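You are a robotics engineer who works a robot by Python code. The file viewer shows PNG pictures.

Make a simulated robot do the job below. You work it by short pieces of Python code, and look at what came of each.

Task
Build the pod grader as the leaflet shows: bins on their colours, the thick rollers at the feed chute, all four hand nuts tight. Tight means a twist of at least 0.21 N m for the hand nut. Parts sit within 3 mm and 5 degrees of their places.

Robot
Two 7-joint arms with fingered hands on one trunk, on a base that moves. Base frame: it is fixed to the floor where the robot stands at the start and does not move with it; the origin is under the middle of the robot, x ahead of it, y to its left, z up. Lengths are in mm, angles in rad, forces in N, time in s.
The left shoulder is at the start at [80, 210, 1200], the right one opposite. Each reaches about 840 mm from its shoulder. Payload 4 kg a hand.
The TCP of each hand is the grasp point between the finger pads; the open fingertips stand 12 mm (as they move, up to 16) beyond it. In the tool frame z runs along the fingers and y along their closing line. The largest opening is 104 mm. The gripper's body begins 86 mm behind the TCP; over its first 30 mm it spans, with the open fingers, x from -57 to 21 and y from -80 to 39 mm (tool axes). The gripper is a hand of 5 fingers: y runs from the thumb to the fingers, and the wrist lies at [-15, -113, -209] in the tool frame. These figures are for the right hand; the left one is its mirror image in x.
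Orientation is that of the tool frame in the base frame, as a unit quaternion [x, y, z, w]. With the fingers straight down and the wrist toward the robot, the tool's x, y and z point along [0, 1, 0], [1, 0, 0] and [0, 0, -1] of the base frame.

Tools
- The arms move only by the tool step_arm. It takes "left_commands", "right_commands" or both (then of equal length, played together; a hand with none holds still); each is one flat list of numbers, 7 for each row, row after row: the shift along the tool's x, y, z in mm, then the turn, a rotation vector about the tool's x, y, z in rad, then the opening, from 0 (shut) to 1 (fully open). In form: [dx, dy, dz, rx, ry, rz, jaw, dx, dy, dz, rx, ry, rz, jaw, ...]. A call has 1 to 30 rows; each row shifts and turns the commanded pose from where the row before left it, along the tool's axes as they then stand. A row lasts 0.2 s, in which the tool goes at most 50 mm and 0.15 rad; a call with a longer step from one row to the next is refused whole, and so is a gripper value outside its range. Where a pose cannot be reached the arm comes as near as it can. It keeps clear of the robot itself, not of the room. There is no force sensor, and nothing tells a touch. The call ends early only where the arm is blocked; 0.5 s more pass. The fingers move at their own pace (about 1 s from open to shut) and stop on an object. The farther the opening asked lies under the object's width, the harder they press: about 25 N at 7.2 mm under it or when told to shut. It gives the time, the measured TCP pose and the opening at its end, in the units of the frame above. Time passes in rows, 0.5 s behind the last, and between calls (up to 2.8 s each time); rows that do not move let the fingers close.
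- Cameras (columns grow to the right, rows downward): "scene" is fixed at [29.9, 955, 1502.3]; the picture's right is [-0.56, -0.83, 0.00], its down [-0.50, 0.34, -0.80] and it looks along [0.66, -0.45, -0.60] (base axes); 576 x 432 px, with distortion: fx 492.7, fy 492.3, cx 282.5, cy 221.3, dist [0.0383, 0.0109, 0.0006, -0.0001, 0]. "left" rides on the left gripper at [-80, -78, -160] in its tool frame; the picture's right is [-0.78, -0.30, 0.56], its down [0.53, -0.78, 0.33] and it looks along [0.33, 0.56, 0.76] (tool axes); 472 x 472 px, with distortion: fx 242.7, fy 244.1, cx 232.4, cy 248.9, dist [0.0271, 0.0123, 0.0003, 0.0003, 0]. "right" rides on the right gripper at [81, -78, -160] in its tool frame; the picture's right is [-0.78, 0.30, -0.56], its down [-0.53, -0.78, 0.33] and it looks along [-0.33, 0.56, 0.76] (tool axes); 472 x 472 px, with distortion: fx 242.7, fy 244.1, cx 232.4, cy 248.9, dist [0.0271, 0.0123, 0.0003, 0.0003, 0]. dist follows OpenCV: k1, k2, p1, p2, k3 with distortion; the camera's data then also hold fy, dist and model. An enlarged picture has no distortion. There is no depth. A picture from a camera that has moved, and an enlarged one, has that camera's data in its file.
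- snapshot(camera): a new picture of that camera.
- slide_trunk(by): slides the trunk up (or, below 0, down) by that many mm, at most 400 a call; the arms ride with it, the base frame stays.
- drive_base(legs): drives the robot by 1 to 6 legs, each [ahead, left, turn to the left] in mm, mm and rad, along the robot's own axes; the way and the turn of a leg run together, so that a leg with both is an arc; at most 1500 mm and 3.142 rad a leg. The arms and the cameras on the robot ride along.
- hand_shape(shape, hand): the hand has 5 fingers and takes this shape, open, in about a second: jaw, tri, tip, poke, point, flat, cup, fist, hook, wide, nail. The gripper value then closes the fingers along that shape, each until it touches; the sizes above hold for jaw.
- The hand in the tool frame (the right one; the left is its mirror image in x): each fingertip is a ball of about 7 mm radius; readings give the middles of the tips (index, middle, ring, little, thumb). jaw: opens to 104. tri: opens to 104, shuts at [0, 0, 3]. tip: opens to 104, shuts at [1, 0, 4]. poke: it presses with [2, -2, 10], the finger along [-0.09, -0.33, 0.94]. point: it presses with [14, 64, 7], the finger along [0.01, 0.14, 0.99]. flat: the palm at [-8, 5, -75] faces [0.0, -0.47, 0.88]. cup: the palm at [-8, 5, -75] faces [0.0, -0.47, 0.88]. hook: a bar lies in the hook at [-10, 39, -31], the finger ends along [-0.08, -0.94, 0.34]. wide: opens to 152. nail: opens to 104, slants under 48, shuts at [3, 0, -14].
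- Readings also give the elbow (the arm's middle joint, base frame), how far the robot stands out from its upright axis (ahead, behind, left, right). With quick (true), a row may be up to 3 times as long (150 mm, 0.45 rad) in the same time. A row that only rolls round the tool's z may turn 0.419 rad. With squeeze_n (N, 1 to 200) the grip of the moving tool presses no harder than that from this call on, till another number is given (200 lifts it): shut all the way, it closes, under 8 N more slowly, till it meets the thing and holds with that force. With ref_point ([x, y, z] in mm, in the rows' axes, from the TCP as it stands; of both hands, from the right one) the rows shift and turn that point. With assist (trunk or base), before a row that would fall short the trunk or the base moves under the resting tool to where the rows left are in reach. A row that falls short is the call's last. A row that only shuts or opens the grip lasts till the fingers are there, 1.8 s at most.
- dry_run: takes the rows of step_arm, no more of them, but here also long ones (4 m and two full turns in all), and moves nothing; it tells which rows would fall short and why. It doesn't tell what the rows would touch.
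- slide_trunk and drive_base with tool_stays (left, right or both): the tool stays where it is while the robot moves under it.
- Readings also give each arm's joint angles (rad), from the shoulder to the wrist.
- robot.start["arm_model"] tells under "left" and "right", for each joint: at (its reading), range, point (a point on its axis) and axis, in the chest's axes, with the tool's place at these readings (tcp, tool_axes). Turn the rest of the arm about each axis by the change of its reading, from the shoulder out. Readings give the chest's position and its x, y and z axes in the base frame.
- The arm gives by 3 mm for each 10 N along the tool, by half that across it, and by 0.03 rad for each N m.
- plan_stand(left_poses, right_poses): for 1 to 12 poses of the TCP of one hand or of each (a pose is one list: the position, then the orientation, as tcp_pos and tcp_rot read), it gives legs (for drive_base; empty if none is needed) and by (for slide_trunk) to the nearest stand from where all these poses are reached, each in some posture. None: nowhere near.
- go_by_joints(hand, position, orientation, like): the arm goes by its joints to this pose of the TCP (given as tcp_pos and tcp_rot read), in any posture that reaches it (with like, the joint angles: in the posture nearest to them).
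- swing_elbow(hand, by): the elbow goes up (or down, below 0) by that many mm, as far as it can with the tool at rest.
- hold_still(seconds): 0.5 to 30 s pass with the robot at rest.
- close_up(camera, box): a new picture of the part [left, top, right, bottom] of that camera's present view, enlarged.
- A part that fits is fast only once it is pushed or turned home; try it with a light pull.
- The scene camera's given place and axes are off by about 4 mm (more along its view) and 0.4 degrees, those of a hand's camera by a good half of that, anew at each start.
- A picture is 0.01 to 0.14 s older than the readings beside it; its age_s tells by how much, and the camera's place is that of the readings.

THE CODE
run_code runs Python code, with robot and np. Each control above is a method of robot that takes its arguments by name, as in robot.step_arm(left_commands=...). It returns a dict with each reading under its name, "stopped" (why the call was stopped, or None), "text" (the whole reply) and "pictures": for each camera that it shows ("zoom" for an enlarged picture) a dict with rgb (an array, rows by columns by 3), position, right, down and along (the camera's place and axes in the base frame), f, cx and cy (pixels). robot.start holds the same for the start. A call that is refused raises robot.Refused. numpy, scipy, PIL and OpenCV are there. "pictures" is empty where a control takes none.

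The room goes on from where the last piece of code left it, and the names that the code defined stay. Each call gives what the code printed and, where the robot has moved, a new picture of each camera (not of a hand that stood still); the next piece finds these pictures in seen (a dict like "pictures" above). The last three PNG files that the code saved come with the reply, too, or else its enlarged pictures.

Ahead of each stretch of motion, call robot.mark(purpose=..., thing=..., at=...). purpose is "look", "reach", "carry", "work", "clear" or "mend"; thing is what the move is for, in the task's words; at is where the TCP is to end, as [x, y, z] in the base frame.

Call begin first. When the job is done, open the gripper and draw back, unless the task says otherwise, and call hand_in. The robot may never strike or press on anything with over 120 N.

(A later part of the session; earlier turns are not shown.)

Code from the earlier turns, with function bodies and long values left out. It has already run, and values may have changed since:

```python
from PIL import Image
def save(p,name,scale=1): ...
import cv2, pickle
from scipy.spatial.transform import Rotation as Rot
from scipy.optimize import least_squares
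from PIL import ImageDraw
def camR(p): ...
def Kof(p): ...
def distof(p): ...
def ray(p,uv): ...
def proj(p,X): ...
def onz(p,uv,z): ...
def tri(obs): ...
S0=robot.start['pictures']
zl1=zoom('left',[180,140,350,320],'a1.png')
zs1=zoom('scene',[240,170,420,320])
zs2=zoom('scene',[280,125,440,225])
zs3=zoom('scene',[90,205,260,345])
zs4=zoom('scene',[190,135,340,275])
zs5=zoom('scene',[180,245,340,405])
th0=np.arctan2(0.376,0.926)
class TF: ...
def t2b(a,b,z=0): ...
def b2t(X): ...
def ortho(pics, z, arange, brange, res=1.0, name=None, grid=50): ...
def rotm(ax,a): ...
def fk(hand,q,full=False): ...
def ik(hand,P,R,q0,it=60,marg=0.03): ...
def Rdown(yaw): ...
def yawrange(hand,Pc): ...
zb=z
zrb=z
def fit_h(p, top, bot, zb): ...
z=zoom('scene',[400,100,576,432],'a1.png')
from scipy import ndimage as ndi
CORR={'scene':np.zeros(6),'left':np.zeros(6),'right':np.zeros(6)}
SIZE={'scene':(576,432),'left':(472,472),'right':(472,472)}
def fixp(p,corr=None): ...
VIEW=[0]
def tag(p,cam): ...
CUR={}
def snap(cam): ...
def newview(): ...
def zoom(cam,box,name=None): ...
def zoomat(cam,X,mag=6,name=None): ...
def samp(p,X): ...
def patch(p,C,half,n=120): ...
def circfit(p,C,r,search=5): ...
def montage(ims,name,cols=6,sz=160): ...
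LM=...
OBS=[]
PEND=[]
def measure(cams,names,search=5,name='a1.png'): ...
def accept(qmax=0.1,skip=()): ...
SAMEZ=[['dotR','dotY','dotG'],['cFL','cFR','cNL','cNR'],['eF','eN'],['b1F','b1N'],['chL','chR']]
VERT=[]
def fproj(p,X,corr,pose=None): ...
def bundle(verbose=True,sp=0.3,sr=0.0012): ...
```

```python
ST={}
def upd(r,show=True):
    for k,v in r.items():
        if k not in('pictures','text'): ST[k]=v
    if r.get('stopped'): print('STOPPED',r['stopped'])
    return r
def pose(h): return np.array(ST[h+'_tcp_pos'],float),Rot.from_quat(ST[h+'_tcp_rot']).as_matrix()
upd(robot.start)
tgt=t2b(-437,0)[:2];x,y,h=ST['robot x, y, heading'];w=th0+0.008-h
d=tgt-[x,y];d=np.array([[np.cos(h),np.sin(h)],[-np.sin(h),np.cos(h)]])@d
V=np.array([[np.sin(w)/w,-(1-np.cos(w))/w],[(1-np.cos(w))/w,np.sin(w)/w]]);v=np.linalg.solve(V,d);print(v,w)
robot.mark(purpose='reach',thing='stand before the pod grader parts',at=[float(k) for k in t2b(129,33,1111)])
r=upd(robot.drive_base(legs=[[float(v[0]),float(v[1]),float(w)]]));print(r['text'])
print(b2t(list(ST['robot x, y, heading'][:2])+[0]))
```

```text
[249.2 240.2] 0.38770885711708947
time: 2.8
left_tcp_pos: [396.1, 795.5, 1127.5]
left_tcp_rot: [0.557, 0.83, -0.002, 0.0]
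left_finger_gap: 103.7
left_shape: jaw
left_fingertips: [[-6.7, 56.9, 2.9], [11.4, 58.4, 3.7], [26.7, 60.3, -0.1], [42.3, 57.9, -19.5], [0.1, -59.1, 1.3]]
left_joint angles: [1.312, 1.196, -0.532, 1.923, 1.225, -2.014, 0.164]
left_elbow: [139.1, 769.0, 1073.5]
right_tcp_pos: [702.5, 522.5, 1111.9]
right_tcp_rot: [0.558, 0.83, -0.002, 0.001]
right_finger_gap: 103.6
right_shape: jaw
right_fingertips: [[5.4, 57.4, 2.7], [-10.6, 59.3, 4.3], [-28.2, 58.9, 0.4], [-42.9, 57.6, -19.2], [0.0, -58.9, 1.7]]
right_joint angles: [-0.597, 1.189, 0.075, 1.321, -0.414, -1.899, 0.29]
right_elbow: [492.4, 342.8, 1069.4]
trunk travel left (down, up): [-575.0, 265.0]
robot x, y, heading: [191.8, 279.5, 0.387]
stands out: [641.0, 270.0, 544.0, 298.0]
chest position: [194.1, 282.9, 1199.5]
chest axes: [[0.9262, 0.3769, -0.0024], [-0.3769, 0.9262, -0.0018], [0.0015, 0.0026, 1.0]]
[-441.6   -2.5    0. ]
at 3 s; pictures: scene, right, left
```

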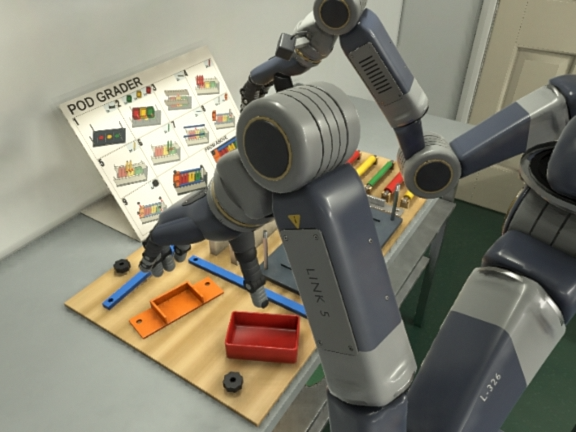

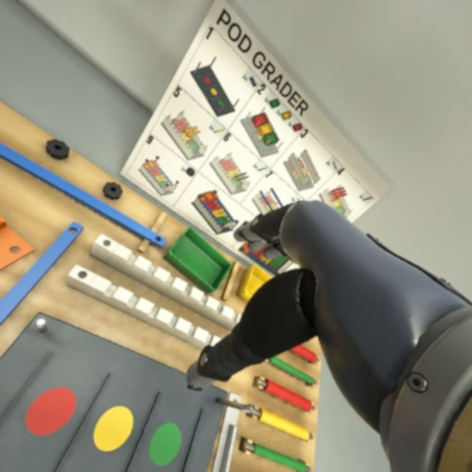

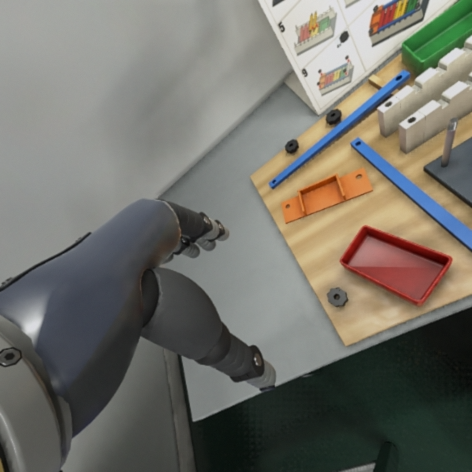

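```python
newview()
measure(['left','right'],list(LM),search=8)
for o in PEND: 
    if o['q']<0.1: print(o['p']['cam'],o['nm'],b2t(o['c'])-b2t(LM[o['nm']][0]),round(o['r'],2))
```

```text
left cFL [-0.5 -0.9  0. ] 4.86
left cNL [-0.7 -0.7  0. ] 4.86
left b1F [-0.4 -2.5  0. ] 4.83
left b2L [-0.2 -3.8  0. ] 4.77
left b2R [-0.5 -1.   0. ] 4.9
left chL [ 0.  -2.7  0. ] 4.87
left chR [-0.2 -2.4  0. ] 4.87
right dotR [-1.4  1.   0. ] 22.05
right dotY [-1.4  0.9  0. ] 22.08
right dotG [-1.6  0.6  0. ] 22.06
right cFL [-0.3  0.7  0. ] 4.9
right cNL [-0.6  0.9  0. ] 4.89
right b1F [ 1.5 -2.7  0. ] 4.92
right b2R [ 0.1 -0.   0. ] 4.85
right chR [ 1.1 -2.1  0. ] 4.98
at 3 s; pictures: a1.png
```

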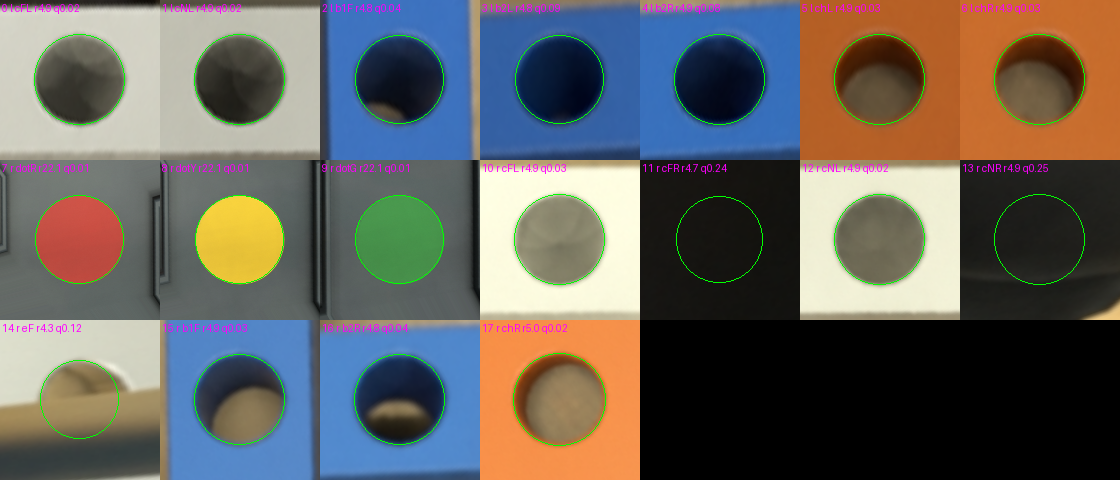

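```python
accept();V=bundle()
for n in LM: print(n,b2t(LM[n][0]))
zg=zoom('right',[140,205,280,345],'a1.png')
zp=zoom('right',[0,290,260,472],'a2.png')
zq=zoom('left',[320,190,472,342],'a3.png')
```

```text
scene [ 0.7 -1.1  1.7] [0.2, 0.2, -0.09]
left [-0.2  0.1  1.9] [0.06, -0.05, 0.02]
right [ 0.8  1.  -1. ] [-0.22, 0.1, 0.08]
res rms 0.04 max 0.07 dotG scene pose 0.12 0.0011
dotR [  2.2  75.6 875.7]
dotY [  2.8   0.6 875.7]
dotG [  3.4 -74.3 875.7]
cFL [188.5 137.1 921.1]
cFR [ 190.9 -132.8  921.1]
cNL [136.5 136.6 921.1]
cNR [ 139.  -133.2  921.1]
eF [  79.5 -174.4  866.1]
eN [ -56.2 -182.1  866.1]
b1F [199.7 187.  871.2]
b1N [-70.  180.7 871.2]
b2L [250.3 348.9 871.8]
b2R [256.2  79.4 883.9]
chL [177.5 352.4 866.2]
chR [141.  221.6 866.2]
at 3 s; pictures: a1.png, a2.png, a3.png
```

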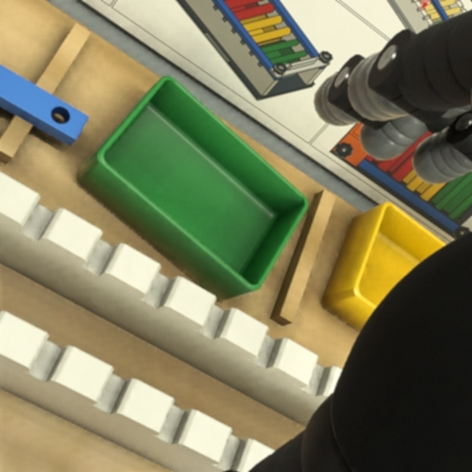

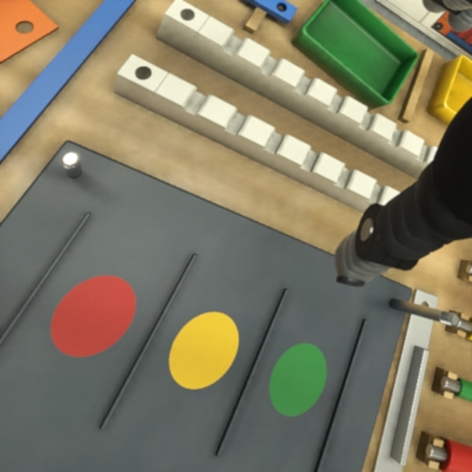

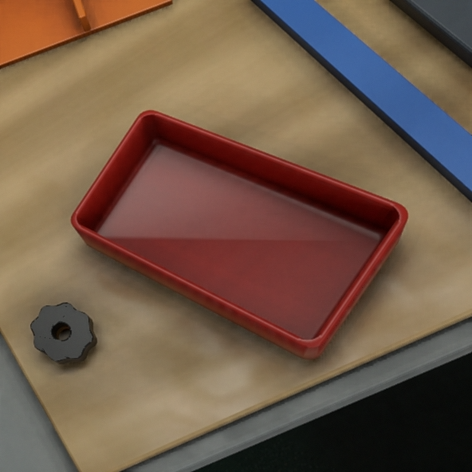

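```python
dR,dG=LM['dotR'][0],LM['dotG'][0];T0=((dR+dG)/2)[:2].copy();dd=dR-dG;th0=np.arctan2(dd[1],dd[0])-np.pi/2;print(T0,th0)
ZB=861.1;ZP=875.1
def t2bv(P):
    P=np.array(P,float);c,s=np.cos(th0),np.sin(th0);return np.stack([T0[0]+c*P[...,0]-s*P[...,1],T0[1]+s*P[...,0]+c*P[...,1],P[...,2]],-1)
def retag(p,cam):
    return fixp(p) if 'cam' in p else tag(p,cam)
def edgefit(pics,model,x0,free=None,wins=(8,4,2.5),name=None,prior=None,ns=14):
    # model(x,p)->list of (P,Q) base-frame segments seen in picture p
    x=np.array(x0,float);free=list(range(len(x))) if free is None else free;pics=[fixp(p) for p in pics];tt=(np.arange(ns)+.5)/ns
    def pts(x,p):
        S=np.array(model(x,p));X=S[:,0,None,:]+(S[:,1]-S[:,0])[:,None,:]*tt[None,:,None];return X.reshape(-1,3),np.repeat(S[:,1]-S[:,0],ns,0)
    for w in wins:
        D=[]
        for p in pics:
            X,T=pts(x,p);uv=proj(p,X);t2=proj(p,X+T*1e-3)-uv;t2/=np.linalg.norm(t2,axis=1)[:,None];n=np.c_[-t2[:,1],t2[:,0]]
            s=np.arange(-w-3,w+3.01,.25);im=p['rgb'].astype(float);H,Wd=im.shape[:2];S=0
            for o in(-2,-1,0,1,2):
                G=uv[:,None,:]+n[:,None,:]*s[None,:,None]+o*t2[:,None,:]
                S=S+np.stack([ndi.map_coordinates(im[...,k],[G[...,1],G[...,0]],order=1,mode='nearest') for k in range(3)],-1)/5
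            g=np.linalg.norm(ndi.gaussian_filter1d(S,3,axis=1,order=1,mode='nearest'),axis=-1);g[:,np.abs(s)>w]=0
            k=g.argmax(1);ok=(uv[:,0]>3)&(uv[:,0]<Wd-4)&(uv[:,1]>3)&(uv[:,1]<H-4)&(np.abs(s[k])<w-.1)&(g.max(1)>0.6)
            sc=np.linalg.norm(X-p['position'],axis=1)/p['f'];D.append((uv+n*s[k][:,None],n,ok,sc))
        def res(y):
            xx=x.copy();xx[free]=y;r=[]
            for p,(E,n,ok,sc) in zip(pics,D): r.append((((proj(p,pts(xx,p)[0])-E)*n).sum(1)*sc)[ok])
            if prior: r.append(prior(xx))
            return np.concatenate(r)
        f=least_squares(res,x[free],loss='cauchy',f_scale=0.25,x_scale='jac');x[free]=f.x
    if name:
        ims=[]
        for p in pics:
            im=Image.fromarray(p['rgb'].astype(np.uint8));dr=ImageDraw.Draw(im)
            for u,v in proj(p,pts(x,p)[0]): dr.ellipse([u-1,v-1,u+1,v+1],fill=(255,0,255))
            ims.append(im)
        side(ims,name)
    return x,float(np.median(np.abs(f.fun)))
def side(ims,name):
    ims=[Image.fromarray(i['rgb'].astype(np.uint8)) if isinstance(i,dict) else i for i in ims if i is not None]
    cols=2 if len(ims)==4 else min(3,len(ims));rows=[ims[i:i+cols] for i in range(0,len(ims),cols)]
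    M=Image.new('RGB',(max(sum(i.width for i in r) for r in rows),sum(max(i.height for i in r) for r in rows)));y=0
    for r in rows:
        x=0
        for i in r: M.paste(i,(x,y));x+=i.width
        y+=max(i.height for i in r)
    M.save(name)
def place(x,P):  # x: a,b,z,yaw(deg)
    P=np.array(P,float);c,s=np.cos(np.radians(x[3])),np.sin(np.radians(x[3]))
    return t2bv(np.stack([x[0]+c*P[...,0]-s*P[...,1],x[1]+s*P[...,0]+c*P[...,1],x[2]+P[...,2]],-1))
def binmodel(x,p):
    # top rim, long axis along local x; silhouette edges: far outer edges and near inner edges
    L,W,t=x[4]/2,x[5]/2,x[6];out=[];o=p['position'];C=place(x,[0,0,0])
    for nrm,h,k in[((1,0),L,W),((-1,0),L,W),((0,1),W,L),((0,-1),W,L)]:
        nrm=np.array(nrm+(0,),float);tg=np.array([-nrm[1],nrm[0],0]);far=(place(x,nrm)-C)@(o-place(x,nrm*h))<0
        hh=h if far else h-t
        out.append(place(x,[nrm*hh+tg*(k-8),nrm*hh-tg*(k-8)]))
    return out
zb_=retag(zb,'scene');zrb_=retag(zrb,'scene');zg2=zoomat('right',t2b(262,-3,895),4.5)
for nm,p,cs in[('red',zrb_,[(98,92),(491,119),(474,321),(52,286)]),('yel',zb_,[(398,52),(510,93),(365,192),(251,145)]),('grn',zb_,[(242,211),(352,268),(159,379),(51,315)])]:
    C=np.array([b2t(onz(p,c,895)) for c in cs]);print(nm,np.linalg.norm(C-np.roll(C,1,0),axis=1),C.mean(0))
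print(b2t(tri([(zrb_,(98,92)),(zq,(147,105))])[0]),b2t(tri([(zrb_,(52,286)),(zq,(67,224))])[0]))
print(b2t(tri([(zb_,(51,315)),(zg,(164,71))])[0]),b2t(tri([(zb_,(242,211)),(zg,(311,201))])[0]))
```

```text
[602.3 449.7] 0.39422576219510463
red [ 69.2 112.3  70.4 112.6] [-22.3 270.8 895. ]
yel [112.7  69.3 113.4  69.4] [ 282.3 -172.5  895. ]
grn [112.2  69.8 112.5  69. ] [262.5  -8.8 895. ]
[ 44.3 265.2 893.3] [ 10.2 328.3 896.3]
[303.6  43.3 897.2] [286.4 -68.  896.4]
at 3 s; pictures: 102_zoom.png
```

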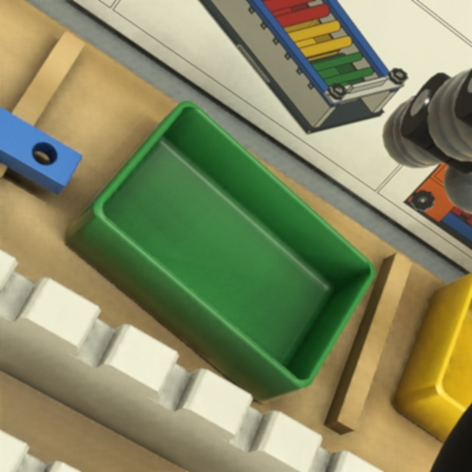

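```python
xr,q=edgefit([zrb_,zq],binmodel,[-22.3,270.8,895.5,28,111,68,2.5],name='a1.png',wins=(6,3,2));print('red',xr,q)
xg,q=edgefit([zb_,zg2],binmodel,[262,-8.5,896,81,111,68,2.5],name='a2.png',wins=(6,3,2));print('grn',xg,q)
xy,q=edgefit([zb_],binmodel,[282,-172,xr[2],87,xr[4],xr[5],xr[6]],free=[0,1,3],wins=(6,3,2));print('yel',xy,q)
def postmodel(x,p,z0=885,z1=945):
    out=[]
    for i in range((len(x)-1)//2):
        C=t2b(x[1+2*i],x[2+2*i],0);d=(C-p['position'])*[1,1,0];d/=np.linalg.norm(d);n=np.array([-d[1],d[0],0])*x[0]
        out+=[[C+n+[0,0,z0],C+n+[0,0,z1]],[C-n+[0,0,z0],C-n+[0,0,z1]]]
    return out
zs1_=retag(zs1,'scene');zl1_=retag(zl1,'left');zs2_=retag(zs2,'scene')
print(b2t(tri([(zs2_,(208,183)),(fixp(dict(zl1_,view=0)),(198,22))])[0]),b2t(tri([(zs2_,(425,251)),(zl1_,(335,77))])[0]))
ps=[zoomat('right',t2b(68,135,950)),zoomat('right',t2b(68,-135,930)),zoomat('left',t2b(68,135,930))]
for p,PP in zip(ps,[(68,135),(68,-135),(68,135)]):
    im=Image.fromarray(p['rgb'].astype(np.uint8));dr=ImageDraw.Draw(im)
    for zz in(875,945,950,955,960,965):
        u,v=proj(p,t2b(*PP,zz))[0];dr.ellipse([u-1,v-1,u+1,v+1],fill=(255,0,255))
    p['im']=im
side([p['im'] for p in ps],'a3.png')
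```

```text
red [ 40.2 252.  896.4  24.1  16.2 -24.  -92.9] 0.06437617475096563
grn [251.1   6.5 897.2  80.5 134.5  92.9  25.9] 0.11204521070067258
yel [ 284.3 -171.   896.4   98.1   16.2  -24.   -92.9] 0.005156427573433611
[  68.4 -134.8  962.8] [ -67.5 -135.3  963.1]
at 3 s; pictures: a1.png, a2.png, a3.png
```

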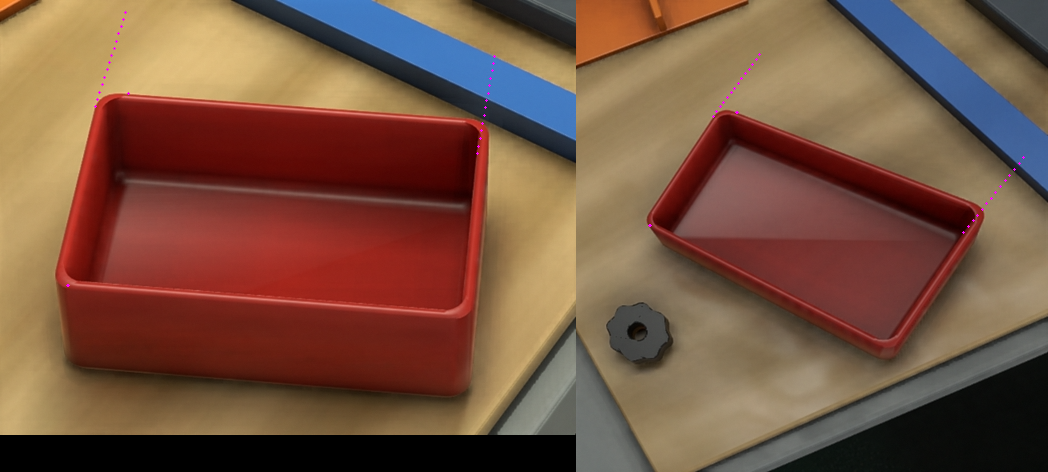

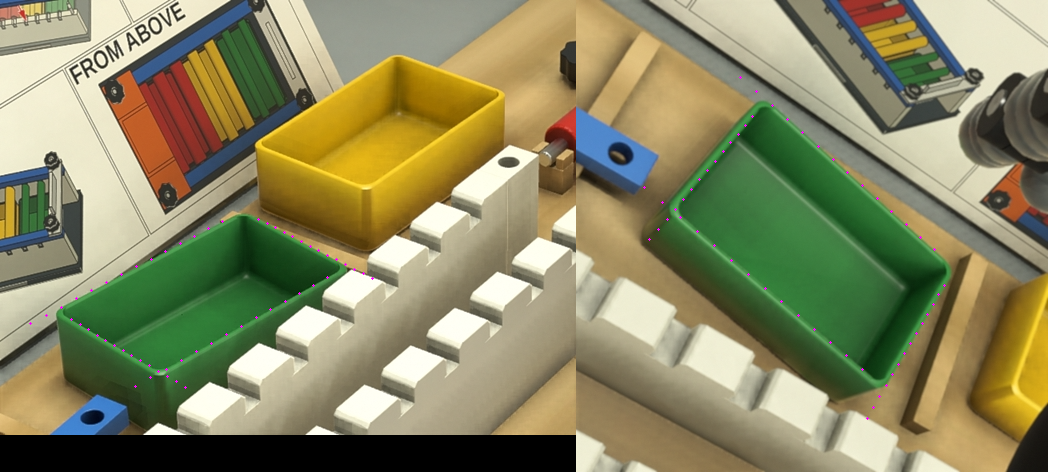

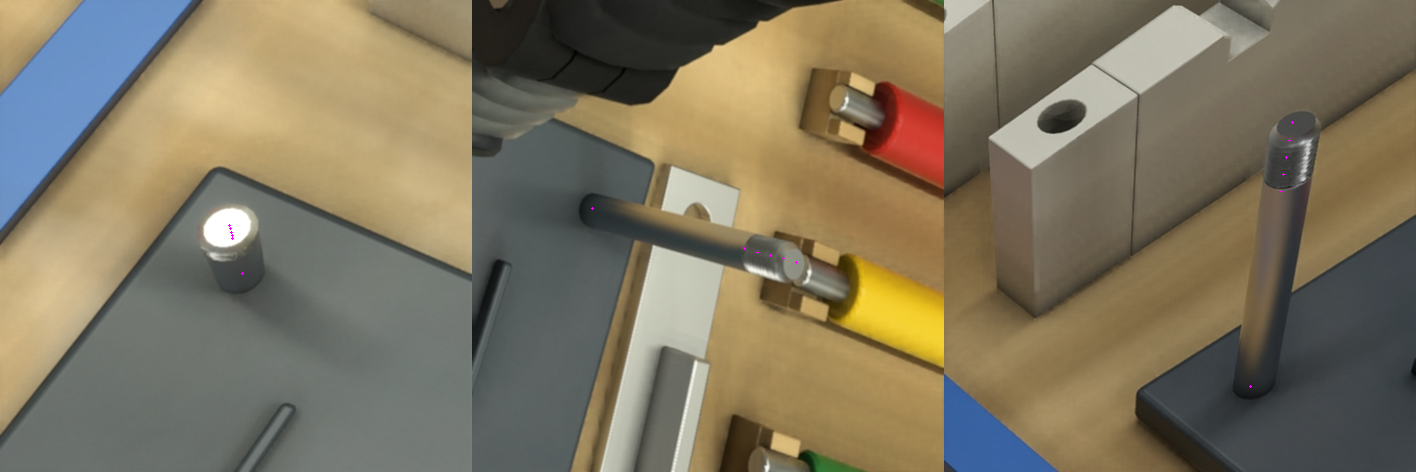

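```python
pr=lambda x:np.array([(x[4]-111)/2,(x[5]-68)/2,(x[6]-2.5)/1,(x[2]-896)/3])*3
xr,q=edgefit([zrb_,zq],binmodel,[-22.3,270.8,895.5,28,111,68,2.5],free=[0,1,2,3],wins=(8,5));
xr,q=edgefit([zrb_,zq],binmodel,xr,name='a1.png',wins=(4,2),prior=pr);print('red',xr,q)
xg,q=edgefit([zb_,zg2],binmodel,[262,-8.5,896,81]+list(xr[4:]),free=[0,1,2,3],name='a2.png',wins=(6,3,2));print('grn',xg,q)
xy,q=edgefit([zb_],binmodel,[282,-172,xg[2],87]+list(xr[4:]),free=[0,1,3],wins=(6,3,2));print('yel',xy,q)
for n,PP in dict(pFL=(68,135),pFR=(68,-135),pNL=(-68,135),pNR=(-68,-135)).items(): LM[n]=(t2b(*PP,964),3.0)
SAMEZ.append(['pFL','pFR','pNL','pNR'])
measure(['left','right','scene'],['pFL','pFR','pNL','pNR'],search=2,name='a3.png')
for o in PEND: print(o['p']['cam'],o['nm'],b2t(o['c']),round(o['r'],2))
```

```text
red [-23.4 273.5 896.6  27.8 111.2  69.3   2.5] 0.017761530034769872
grn [261.1  -7.  897.1  80.2 111.2  69.3   2.5] 0.09353793827427051
yel [ 280.6 -169.5  897.1   87.1  111.2   69.3    2.5] 0.1044660763467636
left pFL [ 67.9 134.3 964. ] 2.96
right pFL [ 67.7 135.2 964. ] 3.04
right pFR [  67.6 -135.   964. ] 3.01
scene pFL [ 68.3 134.3 964. ] 2.95
scene pFR [  66.3 -135.1  964. ] 3.01
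scene pNL [-66.9 136.3 964. ] 3.11
scene pNR [ -67.8 -135.8  964. ] 2.97
at 3 s; pictures: a1.png, a2.png, a3.png
```

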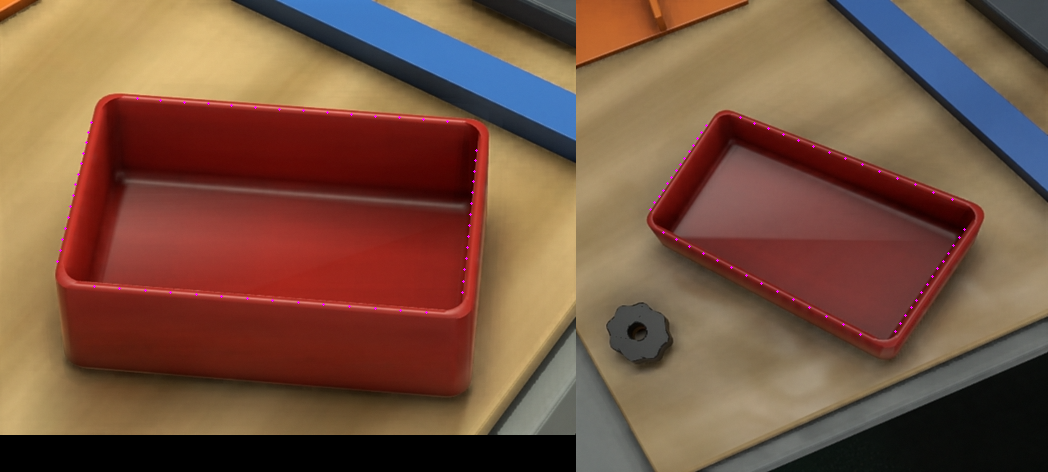

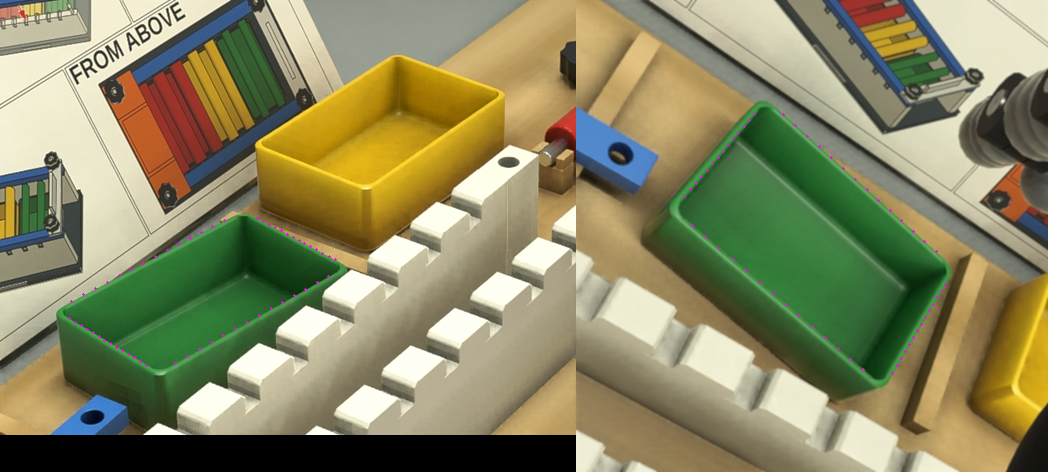

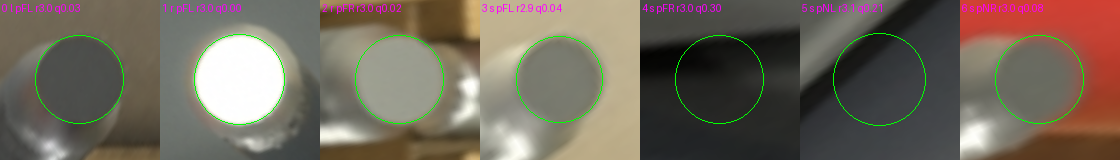

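```python
accept(skip=(4,5));V=bundle()
for n in('pFL','pFR','pNR','cFL','cFR','cNL','cNR'): print(n,b2t(LM[n][0]))
def otiles(cam,z,ar,br,step=60,mag=5):
    out=[fixp(CUR[cam])]
    for a in np.arange(ar[0]+step/2,ar[1]+step/2,step):
        for b in np.arange(br[0]+step/2,br[1]+step/2,step):
            p=zoomat(cam,t2b(a,b,z),mag)
            if p is not None: out.append(p)
    return out
tl=otiles('right',878,(-60,60),(-130,130))
_=ortho(tl,878,(-60,60),(-130,130),0.2,'a1.png',grid=25)
tl=otiles('right',921,(115,215),(-100,160))
_=ortho(tl,921.1,(115,215),(-100,160),0.2,'a2.png',grid=20)
z=zoom('scene',[130,180,290,320],'a3.png')
```

```text
scene [ 0.9 -0.9  1.8] [0.19, 0.21, -0.1]
left [-0.1 -0.   1.9] [0.07, -0.05, 0.02]
right [ 0.7  0.9 -1. ] [-0.22, 0.1, 0.09]
res rms 0.04 max 0.08 dotG scene pose 0.13 0.0011
pFL [ 67.8 134.8 964.5]
pFR [  67.7 -135.1  964.5]
pNR [ -68.  -135.   964.5]
cFL [186.8 134.8 921.1]
cFR [ 187.  -135.1  921.1]
cNL [134.8 134.8 921.1]
cNR [ 135.  -135.   921.1]
at 3 s; pictures: a1.png, a2.png, a3.png
```

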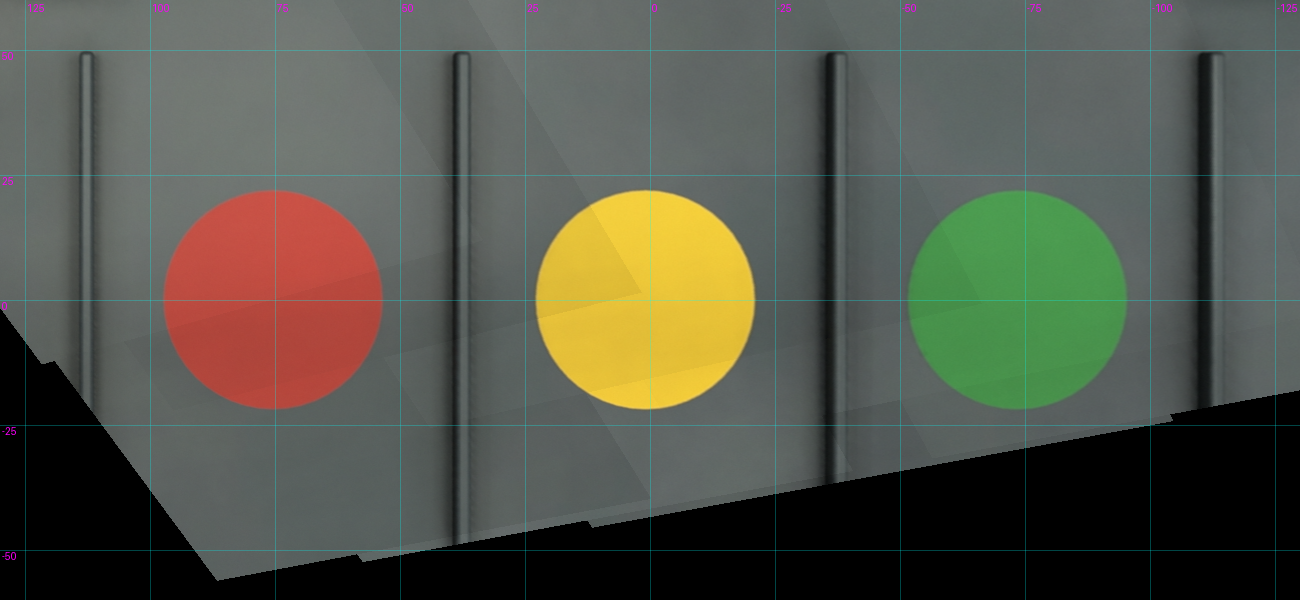

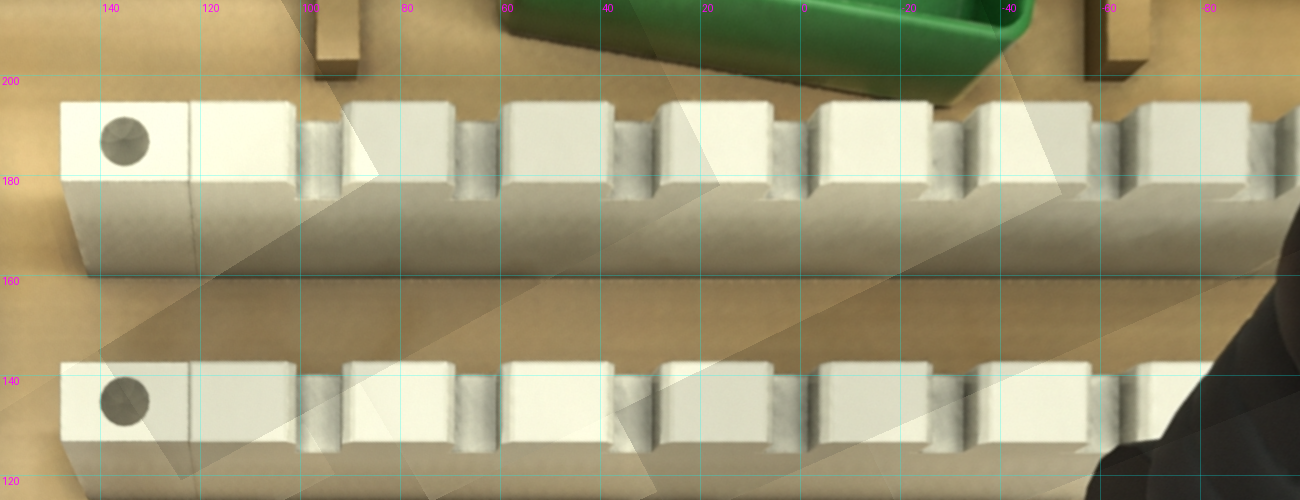

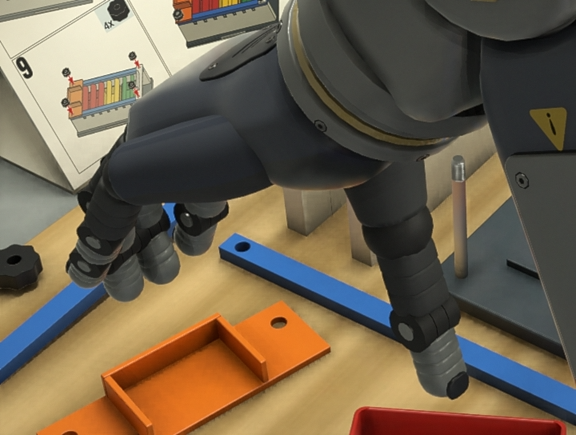

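```python
from scipy.spatial.transform import Slerp
def RT(psi,tx=0,ty=0):
    # tool down, y axis at psi (deg, table frame); then tilts about the tool's own x and y (deg)
    return Rdown(th0+np.radians(psi))@rotm([1,0,0],np.radians(tx))@rotm([0,1,0],np.radians(ty))
JAW={'left':1.0,'right':1.0}
def plan(P0,R0,j0,wps,v=42,w=0.135,blend=1.0,ease=True):
    # wps: (P,R,jaw[,v]); returns poses, one for each row
    Ps=[np.array(P0,float)];Rs=[R0];js=[j0];cs=[0.]
    for wp in wps:
        P,R,j=wp[:3];vv=wp[3] if len(wp)>3 else v
        P=Ps[-1] if P is None else np.array(P,float);R=Rs[-1] if R is None else R;j=js[-1] if j is None else j
        c=max(np.linalg.norm(P-Ps[-1])/vv,np.linalg.norm(Rot.from_matrix(Rs[-1].T@R).as_rotvec())/w,1e-3)
        Ps.append(P);Rs.append(R);js.append(j);cs.append(cs[-1]+c)
    cs=np.array(cs);n=int(cs[-1]*20)+2;s=np.linspace(0,cs[-1],n);Pd=np.array([np.interp(s,cs,np.array(Ps)[:,k]) for k in range(3)]).T
    if blend>0 and len(wps)>1:
        m=max(1,min(int(blend*20/2),n//2-1));pad=np.r_[2*Pd[0]-Pd[m:0:-1],Pd,2*Pd[-1]-Pd[-2:-m-2:-1]];k=np.ones(2*m+1)/(2*m+1)
        Pd=np.array([np.convolve(pad[:,i],k,'valid') for i in range(3)]).T
    T=cs[-1]
    if ease and T>2:
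        N=int(np.ceil(T+1.0));wt=np.ones(N);wt[0]=wt[-1]=0.5
    else: N=max(1,int(np.ceil(T-1e-6)));wt=np.ones(N)
    u=np.cumsum(wt)/wt.sum()*T;u[-1]=T;u=np.clip(u,0,T)
    RR=Slerp(cs,Rot.from_matrix(np.array(Rs)))(u).as_matrix()
    return [(np.array([np.interp(t,s,Pd[:,k]) for k in range(3)]),RR[i],float(np.interp(t,cs,js))) for i,t in enumerate(u)]
def torows(P0,R0,poses):
    rows=[];P,R=np.array(P0,float),R0
    for Pn,Rn,j in poses:
        rows.append(list(R.T@(Pn-P))+list(Rot.from_matrix(R.T@Rn).as_rotvec())+[float(np.clip(j,0,1))]);P,R=Pn,Rn
    return rows
def tpose(h):
    P,R=pose(h);y=R[:,1];Rt=Rot.from_matrix(Rdown(th0).T@R)
    psi=np.degrees(np.arctan2(-R[0,0],R[1,0])-th0);psi=(psi+180)%360-180;e=Rot.from_matrix(RT(psi).T@R).as_rotvec()
    return '%s %s psi %.2f tilt %s gap %.1f q %s t %.1f'%(h,b2t(P),psi,np.degrees(e[:2]).round(2).tolist(),ST[h+'_finger_gap'],np.round(ST[h+'_joint angles'],2).tolist(),ST['time'])
CMD={}
def send(rows,**kw):
    n=max(len(r) for r in rows.values())
    for h in rows: rows[h]=rows[h]+[[0,0,0,0,0,0,rows[h][-1][6]]]*(n-len(rows[h]))
    for i in range(0,n,30):
        r=upd(robot.step_arm(**{h+'_commands':[float(x) for row in rows[h][i:i+30] for x in row] for h in rows},**kw))
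        if r.get('stopped'): print(r['text'][:600]);break
    for h in rows: JAW[h]=rows[h][-1][6]
    return r
def move(hand,wps,start=None,dry=False,pre=(),post=(),quiet=False,other=None,v=42,w=0.135,blend=1.0,**kw):
    rows={};ends={}
    for h,ww,st,pr_,po in[(hand,wps,start,pre,post)]+([('left' if hand=='right' else 'right',other,None,(),())] if other else []):
        P0,R0=pose(h) if st is None else st;j0=pr_[-1] if pr_ else JAW[h]
        ps=plan(P0,R0,j0,ww,v,w,blend) if ww else []
        rows[h]=[[0]*6+[j] for j in pr_]+torows(P0,R0,ps)+[[0]*6+[j] for j in po];ends[h]=ps[-1][:2] if ps else (P0,R0)
    if dry:
        for h in rows:
            print(h,len(rows[h]),'rows:',robot.dry_run(**{h+'_commands':[float(x) for row in rows[h][:30] for x in row]})['text'][:700])
        return
    r=send(rows,**kw)
    for h in rows:
        CMD[h]=ends[h];P,R=pose(h)
        if not quiet: print(tpose(h),'| off',b2t(P)-b2t(ends[h][0]),np.degrees(Rot.from_matrix(ends[h][1].T@R).as_rotvec()).round(2).tolist())
    return r
def mark(p,t,at): robot.mark(purpose=p,thing=t,at=[float(k) for k in at])
def tips(h): return np.array(ST[h+'_fingertips'])
Rg=RT(xr[3]-90);Pg=t2b(xr[0],xr[1],883.5)-4*Rg[:,0]
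wp=[(Pg+[0,0,75],Rg,0.84),(Pg+[0,0,40],Rg,0.84,25)]
move('left',wp,dry=True)
mark('reach','red bin',Pg);move('left',wp);print(tips('left'))
```

```text
left 11 rows: every row is in reach
left fingertips at the last pose, as now bent (base frame): [[513.0, 647.0, 922.0], [525.0, 660.0, 921.0], [536.0, 672.0, 925.0], [544.0, 685.0, 944.0], [427.0, 727.0, 923.0]]
left [-24.4 272.7 923.8] psi -62.28 tilt [-0.11, -0.3] gap 90.0 q [1.32, 0.82, -1.12, 1.77, 1.35, -1.64, -0.85] t 5.6 | off [2.6 1.1 0.3] [-0.11, -0.3, 0.04]
[[ -5.9  47.1   6.5]
 [ 10.9  51.5   4.8]
 [ 27.4  51.3   0.1]
 [ 42.9  50.6 -15.3]
 [  0.5 -51.9   2.9]]
at 6 s; pictures: scene, left
```

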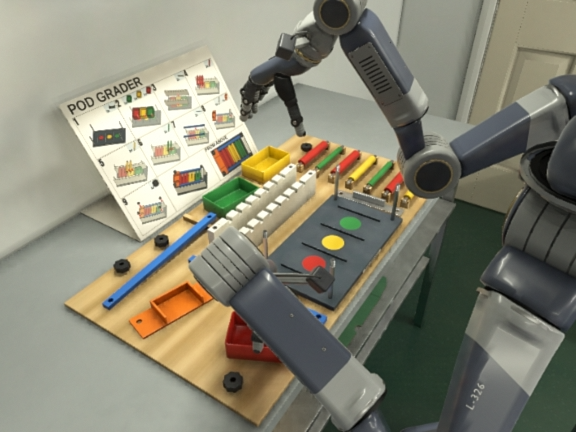

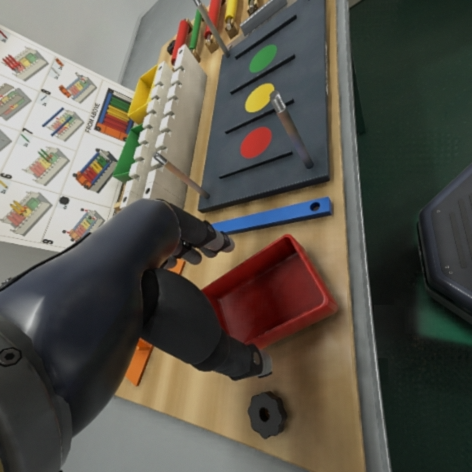

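```python
print('elbow',b2t(ST['left_elbow']),b2t(ST['right_elbow']),ST['chest position'])
VIEW[0]+=1;snap('left');snap('scene')
measure(['left'],['dotR','dotY','dotG','b1N','pFL','pNL','pFR','pNR','cNL','cFL','cNR','eN'],search=3)
for o in PEND: print(o['p']['cam'],o['nm'],b2t(o['c'])-b2t(LM[o['nm']][0]),round(o['r'],2))
z=zoomat('left',t2b(xr[0],xr[1],890),2.2)
x2,q=edgefit([z],binmodel,xr,free=[0,1,3],name='a2.png',wins=(8,4,2));print(x2,q)
```

```text
elbow [-324.6  420.5  988.5] [-142.6  -56.4 1069.4] [194.5, 282.5, 1199.2]
left dotR [-0.2  0.5  0. ] 21.91
left dotY [-0.2  0.9  0. ] 21.9
left dotG [-0.3  1.4  0. ] 21.87
left b1N [ 0.1 -0.1  0. ] 4.88
left pFL [-0.7  0.6  0. ] 2.94
left pNL [ 0.3 -0.5  0. ] 2.95
left cNL [-0.8  0.4  0. ] 4.79
left cFL [-1.4  0.6  0. ] 4.77
left cNR [-1.6  2.7  0. ] 4.62
[-23.3 271.2 896.6  27.9 111.2  69.3   2.5] 0.13902911585229855
at 6 s; pictures: a1.png, a2.png
```

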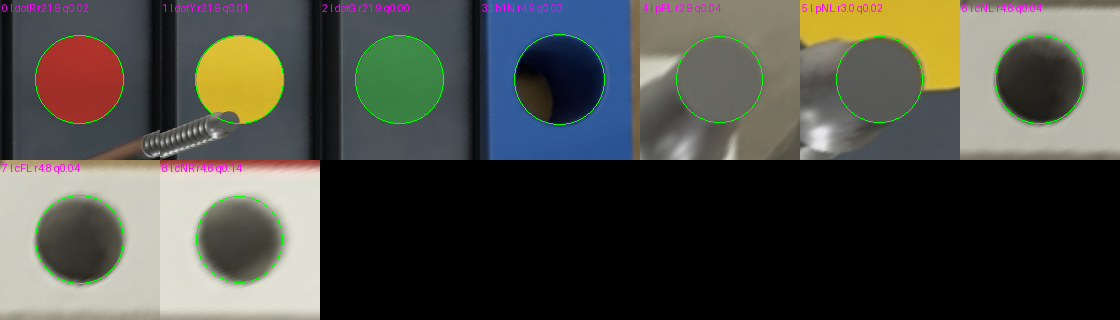

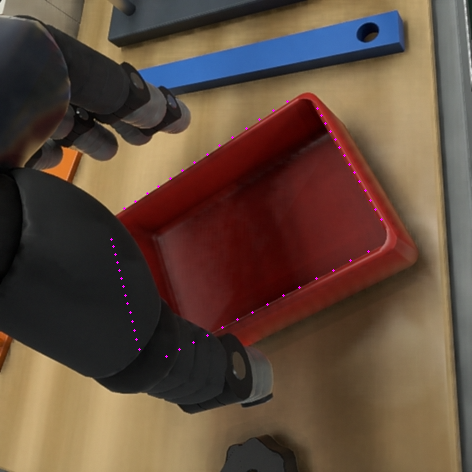

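```python
accept();V=bundle()
def reframe():
    global T0,th0
    P=np.array([LM[n][0][:2] for n in('pFL','pFR','pNL','pNR')]);T0=P.mean(0);d=(P[0]+P[2]-P[1]-P[3]);th0=np.arctan2(d[1],d[0])-np.pi/2
    print('frame',T0,round(th0,4))
reframe()
for n in LM: print(n,b2t(LM[n][0]))
def binout(x,p):
    L,W=x[4]/2,x[5]/2;out=[];o=p['position'];C=place(x,[0,0,0])
    for nrm,h,k in[((1,0),L,W),((-1,0),L,W),((0,1),W,L),((0,-1),W,L)]:
        nrm=np.array(nrm+(0,),float);tg=np.array([-nrm[1],nrm[0],0]);far=(place(x,nrm)-C)@(o-place(x,nrm*h))<0
        if far: out.append(place(x,[nrm*h+tg*(k-8),nrm*h-tg*(k-8)]))
    return out
pr=lambda x:np.array([(x[4]-111)/2,(x[5]-69)/2,(x[2]-897)/3])
x3,q=edgefit([zrb_,zq,z],binout,[-23.4,272,897,27.8,111,69],name='a1.png',wins=(8,4,2),prior=pr);print(x3,q)
```

```text
scene [ 1.4 -1.2  1.7] [0.19, 0.21, -0.11]
left [ 0.3 -0.1  1.5] [0.03, -0.03, 0.01]
right [ 1.1  1.4 -0.9] [-0.22, 0.07, 0.07]
res rms 0.04 max 0.08 eN right pose 0.14 0.0009
frame [602.3 448.9] 0.3936
dotR [  0.1  75.  875.5]
dotY [  0.1   0.  875.5]
dotG [  0.2 -74.9 875.5]
cFL [187.  135.  920.9]
cFR [ 187.3 -135.   920.9]
cNL [135.  134.9 921. ]
cNR [ 135.3 -135.   920.9]
eF [  75.5 -175.8  865.9]
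eN [ -60.4 -182.4  865.8]
b1F [198.7 184.8 871. ]
b1N [-71.2 180.7 871. ]
b2L [250.6 346.4 871.7]
b2R [254.4  76.7 883.7]
chL [177.8 350.5 866. ]
chR [140.2 219.9 866. ]
pFL [ 67.9 134.9 964.4]
pFR [  67.9 -135.   964.4]
pNL [-67.9 135.  964.4]
pNR [ -67.9 -134.9  964.4]
[-21.8 271.6 895.5  27.7 111.   69. ] 0.1107431809015395
at 6 s; pictures: a1.png
```

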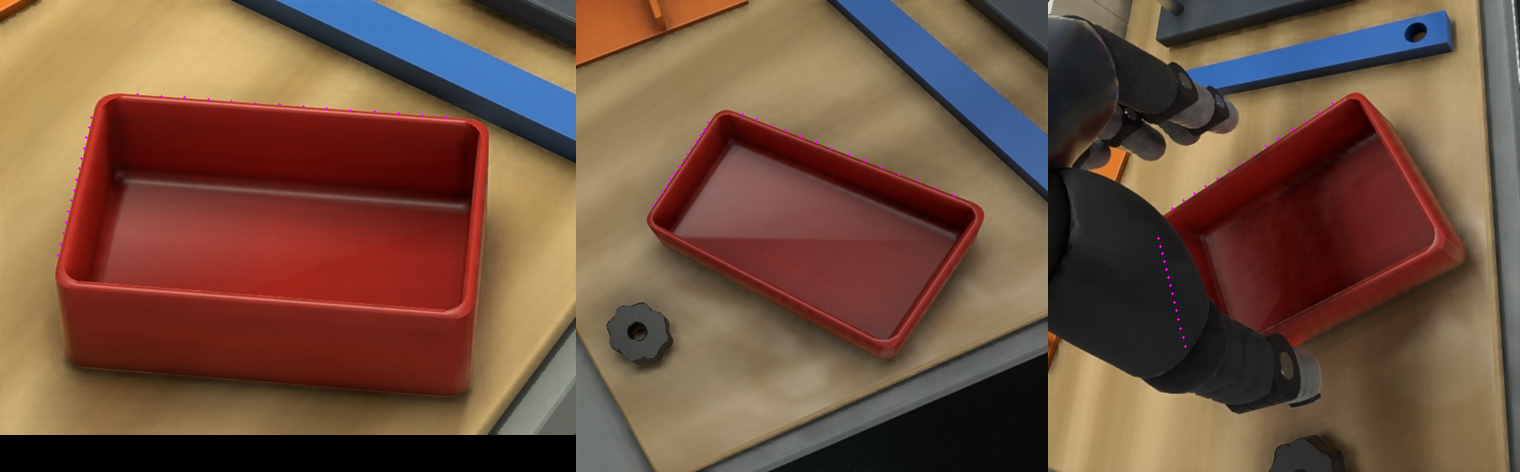

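```python
def rect(p,x,ur,vr,res=0.25,grid=10,lines=()):
    # local x to the right, local y up
    p=fixp(p);U=np.arange(ur[0],ur[1],res);Vv=np.arange(vr[1],vr[0],-res);UU,VV=np.meshgrid(U,Vv)
    im=Image.fromarray(np.clip(samp(p,place(x,np.stack([UU,VV,0*UU],-1))),0,255).astype(np.uint8));dr=ImageDraw.Draw(im,'RGBA')
    for u in np.arange(np.ceil(ur[0]/grid)*grid,ur[1],grid):
        k=(u-ur[0])/res;dr.line([(k,0),(k,8)],fill=(0,255,255,255));dr.text((k+2,2),'%g'%u,fill=(0,255,255,255))
    for v in np.arange(np.ceil(vr[0]/grid)*grid,vr[1],grid):
        k=(vr[1]-v)/res;dr.line([(0,k),(8,k)],fill=(0,255,255,255));dr.text((10,k-4),'%g'%v,fill=(0,255,255,255))
    for (u0,v0,u1,v1) in lines: dr.rectangle([(u0-ur[0])/res,(vr[1]-v1)/res,(u1-ur[0])/res,(vr[1]-v0)/res],outline=(0,255,255,160))
    return im
x=[-22.3,271.8,896,27.7]
side([rect(p,x,(-65,65),(-45,45),0.22,lines=[(-55,-34,55,34)]) for p in(zrb_,zq,z)],'a1.png')
```

```text
at 6 s; pictures: a1.png
```

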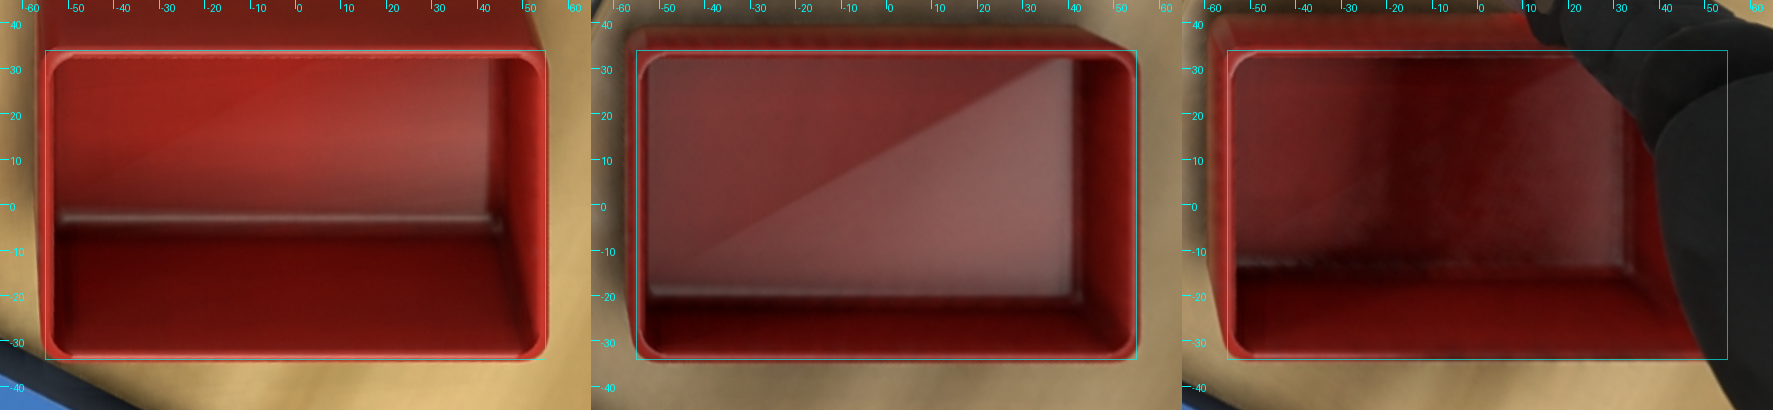

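```python
xr=[-22.3,271.8,896,27.7]
Rg=RT(xr[3]-90);Pg=t2b(xr[0],xr[1],883)-4*Rg[:,0]
mark('reach','red bin',Pg);move('left',[(Pg,Rg,0.84,18)],post=(0.55,),squeeze_n=14);print(tips('left'))
VIEW[0]+=1;snap('left')
z=zoomat('left',t2b(xr[0],xr[1],890),1.8)
side([z,rect(z,xr,(-65,65),(-45,45),0.22,lines=[(-56,-35,56,35)])],'a1.png')
```

```text
left [-29.  268.2 882.8] psi -62.35 tilt [0.06, 0.15] gap 66.0 q [1.38, 0.72, -1.22, 1.76, 1.26, -1.57, -0.93] t 8.8 | off [-3.2 -1.8 -0.2] [0.06, 0.15, 0.05]
[[ -5.9  40.6   3.7]
 [ 11.   40.7   4.1]
 [ 27.9  40.3   0.9]
 [ 43.4  38.7 -13.2]
 [ -0.8 -38.9   3.1]]
at 9 s; pictures: scene, left, a1.png
```

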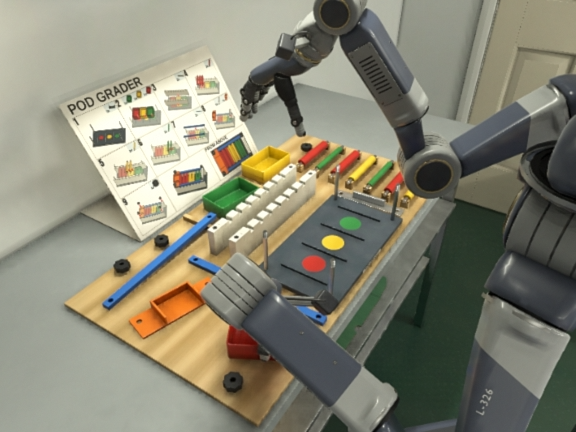

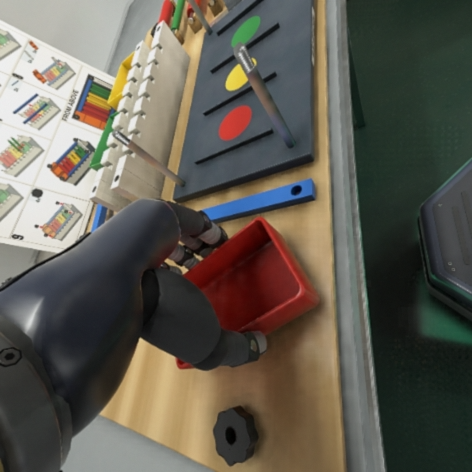

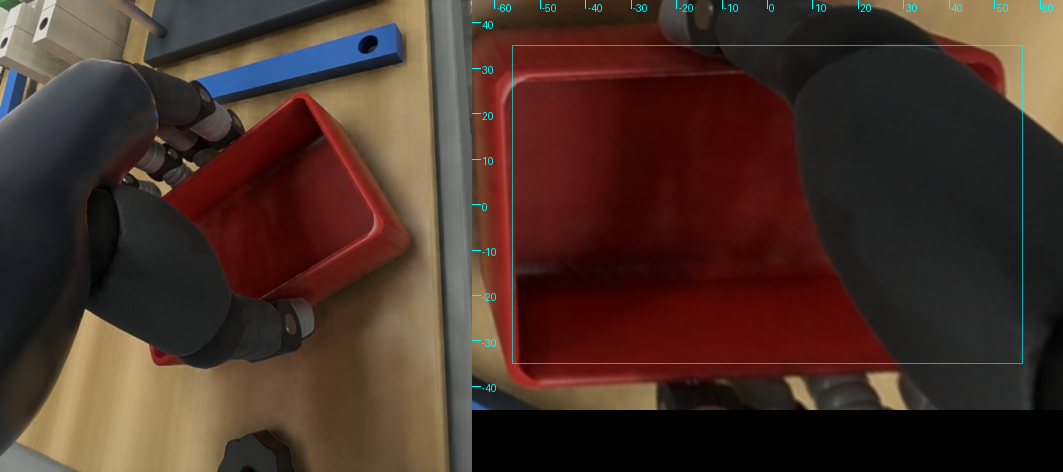

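```python
r=robot.snapshot(camera='left');print(r.keys(),r['text'])
def campose_tool(h):
    p=robot.start['pictures'][h];P=np.array(robot.start[h+'_tcp_pos']);R=Rot.from_quat(robot.start[h+'_tcp_rot']).as_matrix()
    return R.T@(np.array(p['position'])-P),camR(p)@R
print(robot.start['left_tcp_rot'],campose_tool('left'))
P,R=pose('left');print(R.T@(CUR['left']['P0']-P))
z2=zoomat('left',t2b(xr[0],xr[1],890),3)
zs=zoomat('scene',t2b(xr[0],xr[1],890),5)
side([z2,zs],'a1.png')
```

```text
dict_keys(['stopped', 'text', 'taken', 'pictures']) taken
[0.707, 0.707, -0.002, 0.0] (array([ -79.3,  -77.7, -160. ]), array([[-0.8, -0.3,  0.6],
       [ 0.5, -0.8,  0.3],
       [ 0.3,  0.6,  0.8]]))
[ -80.5  -77.7 -159.5]
at 9 s; pictures: a1.png
```

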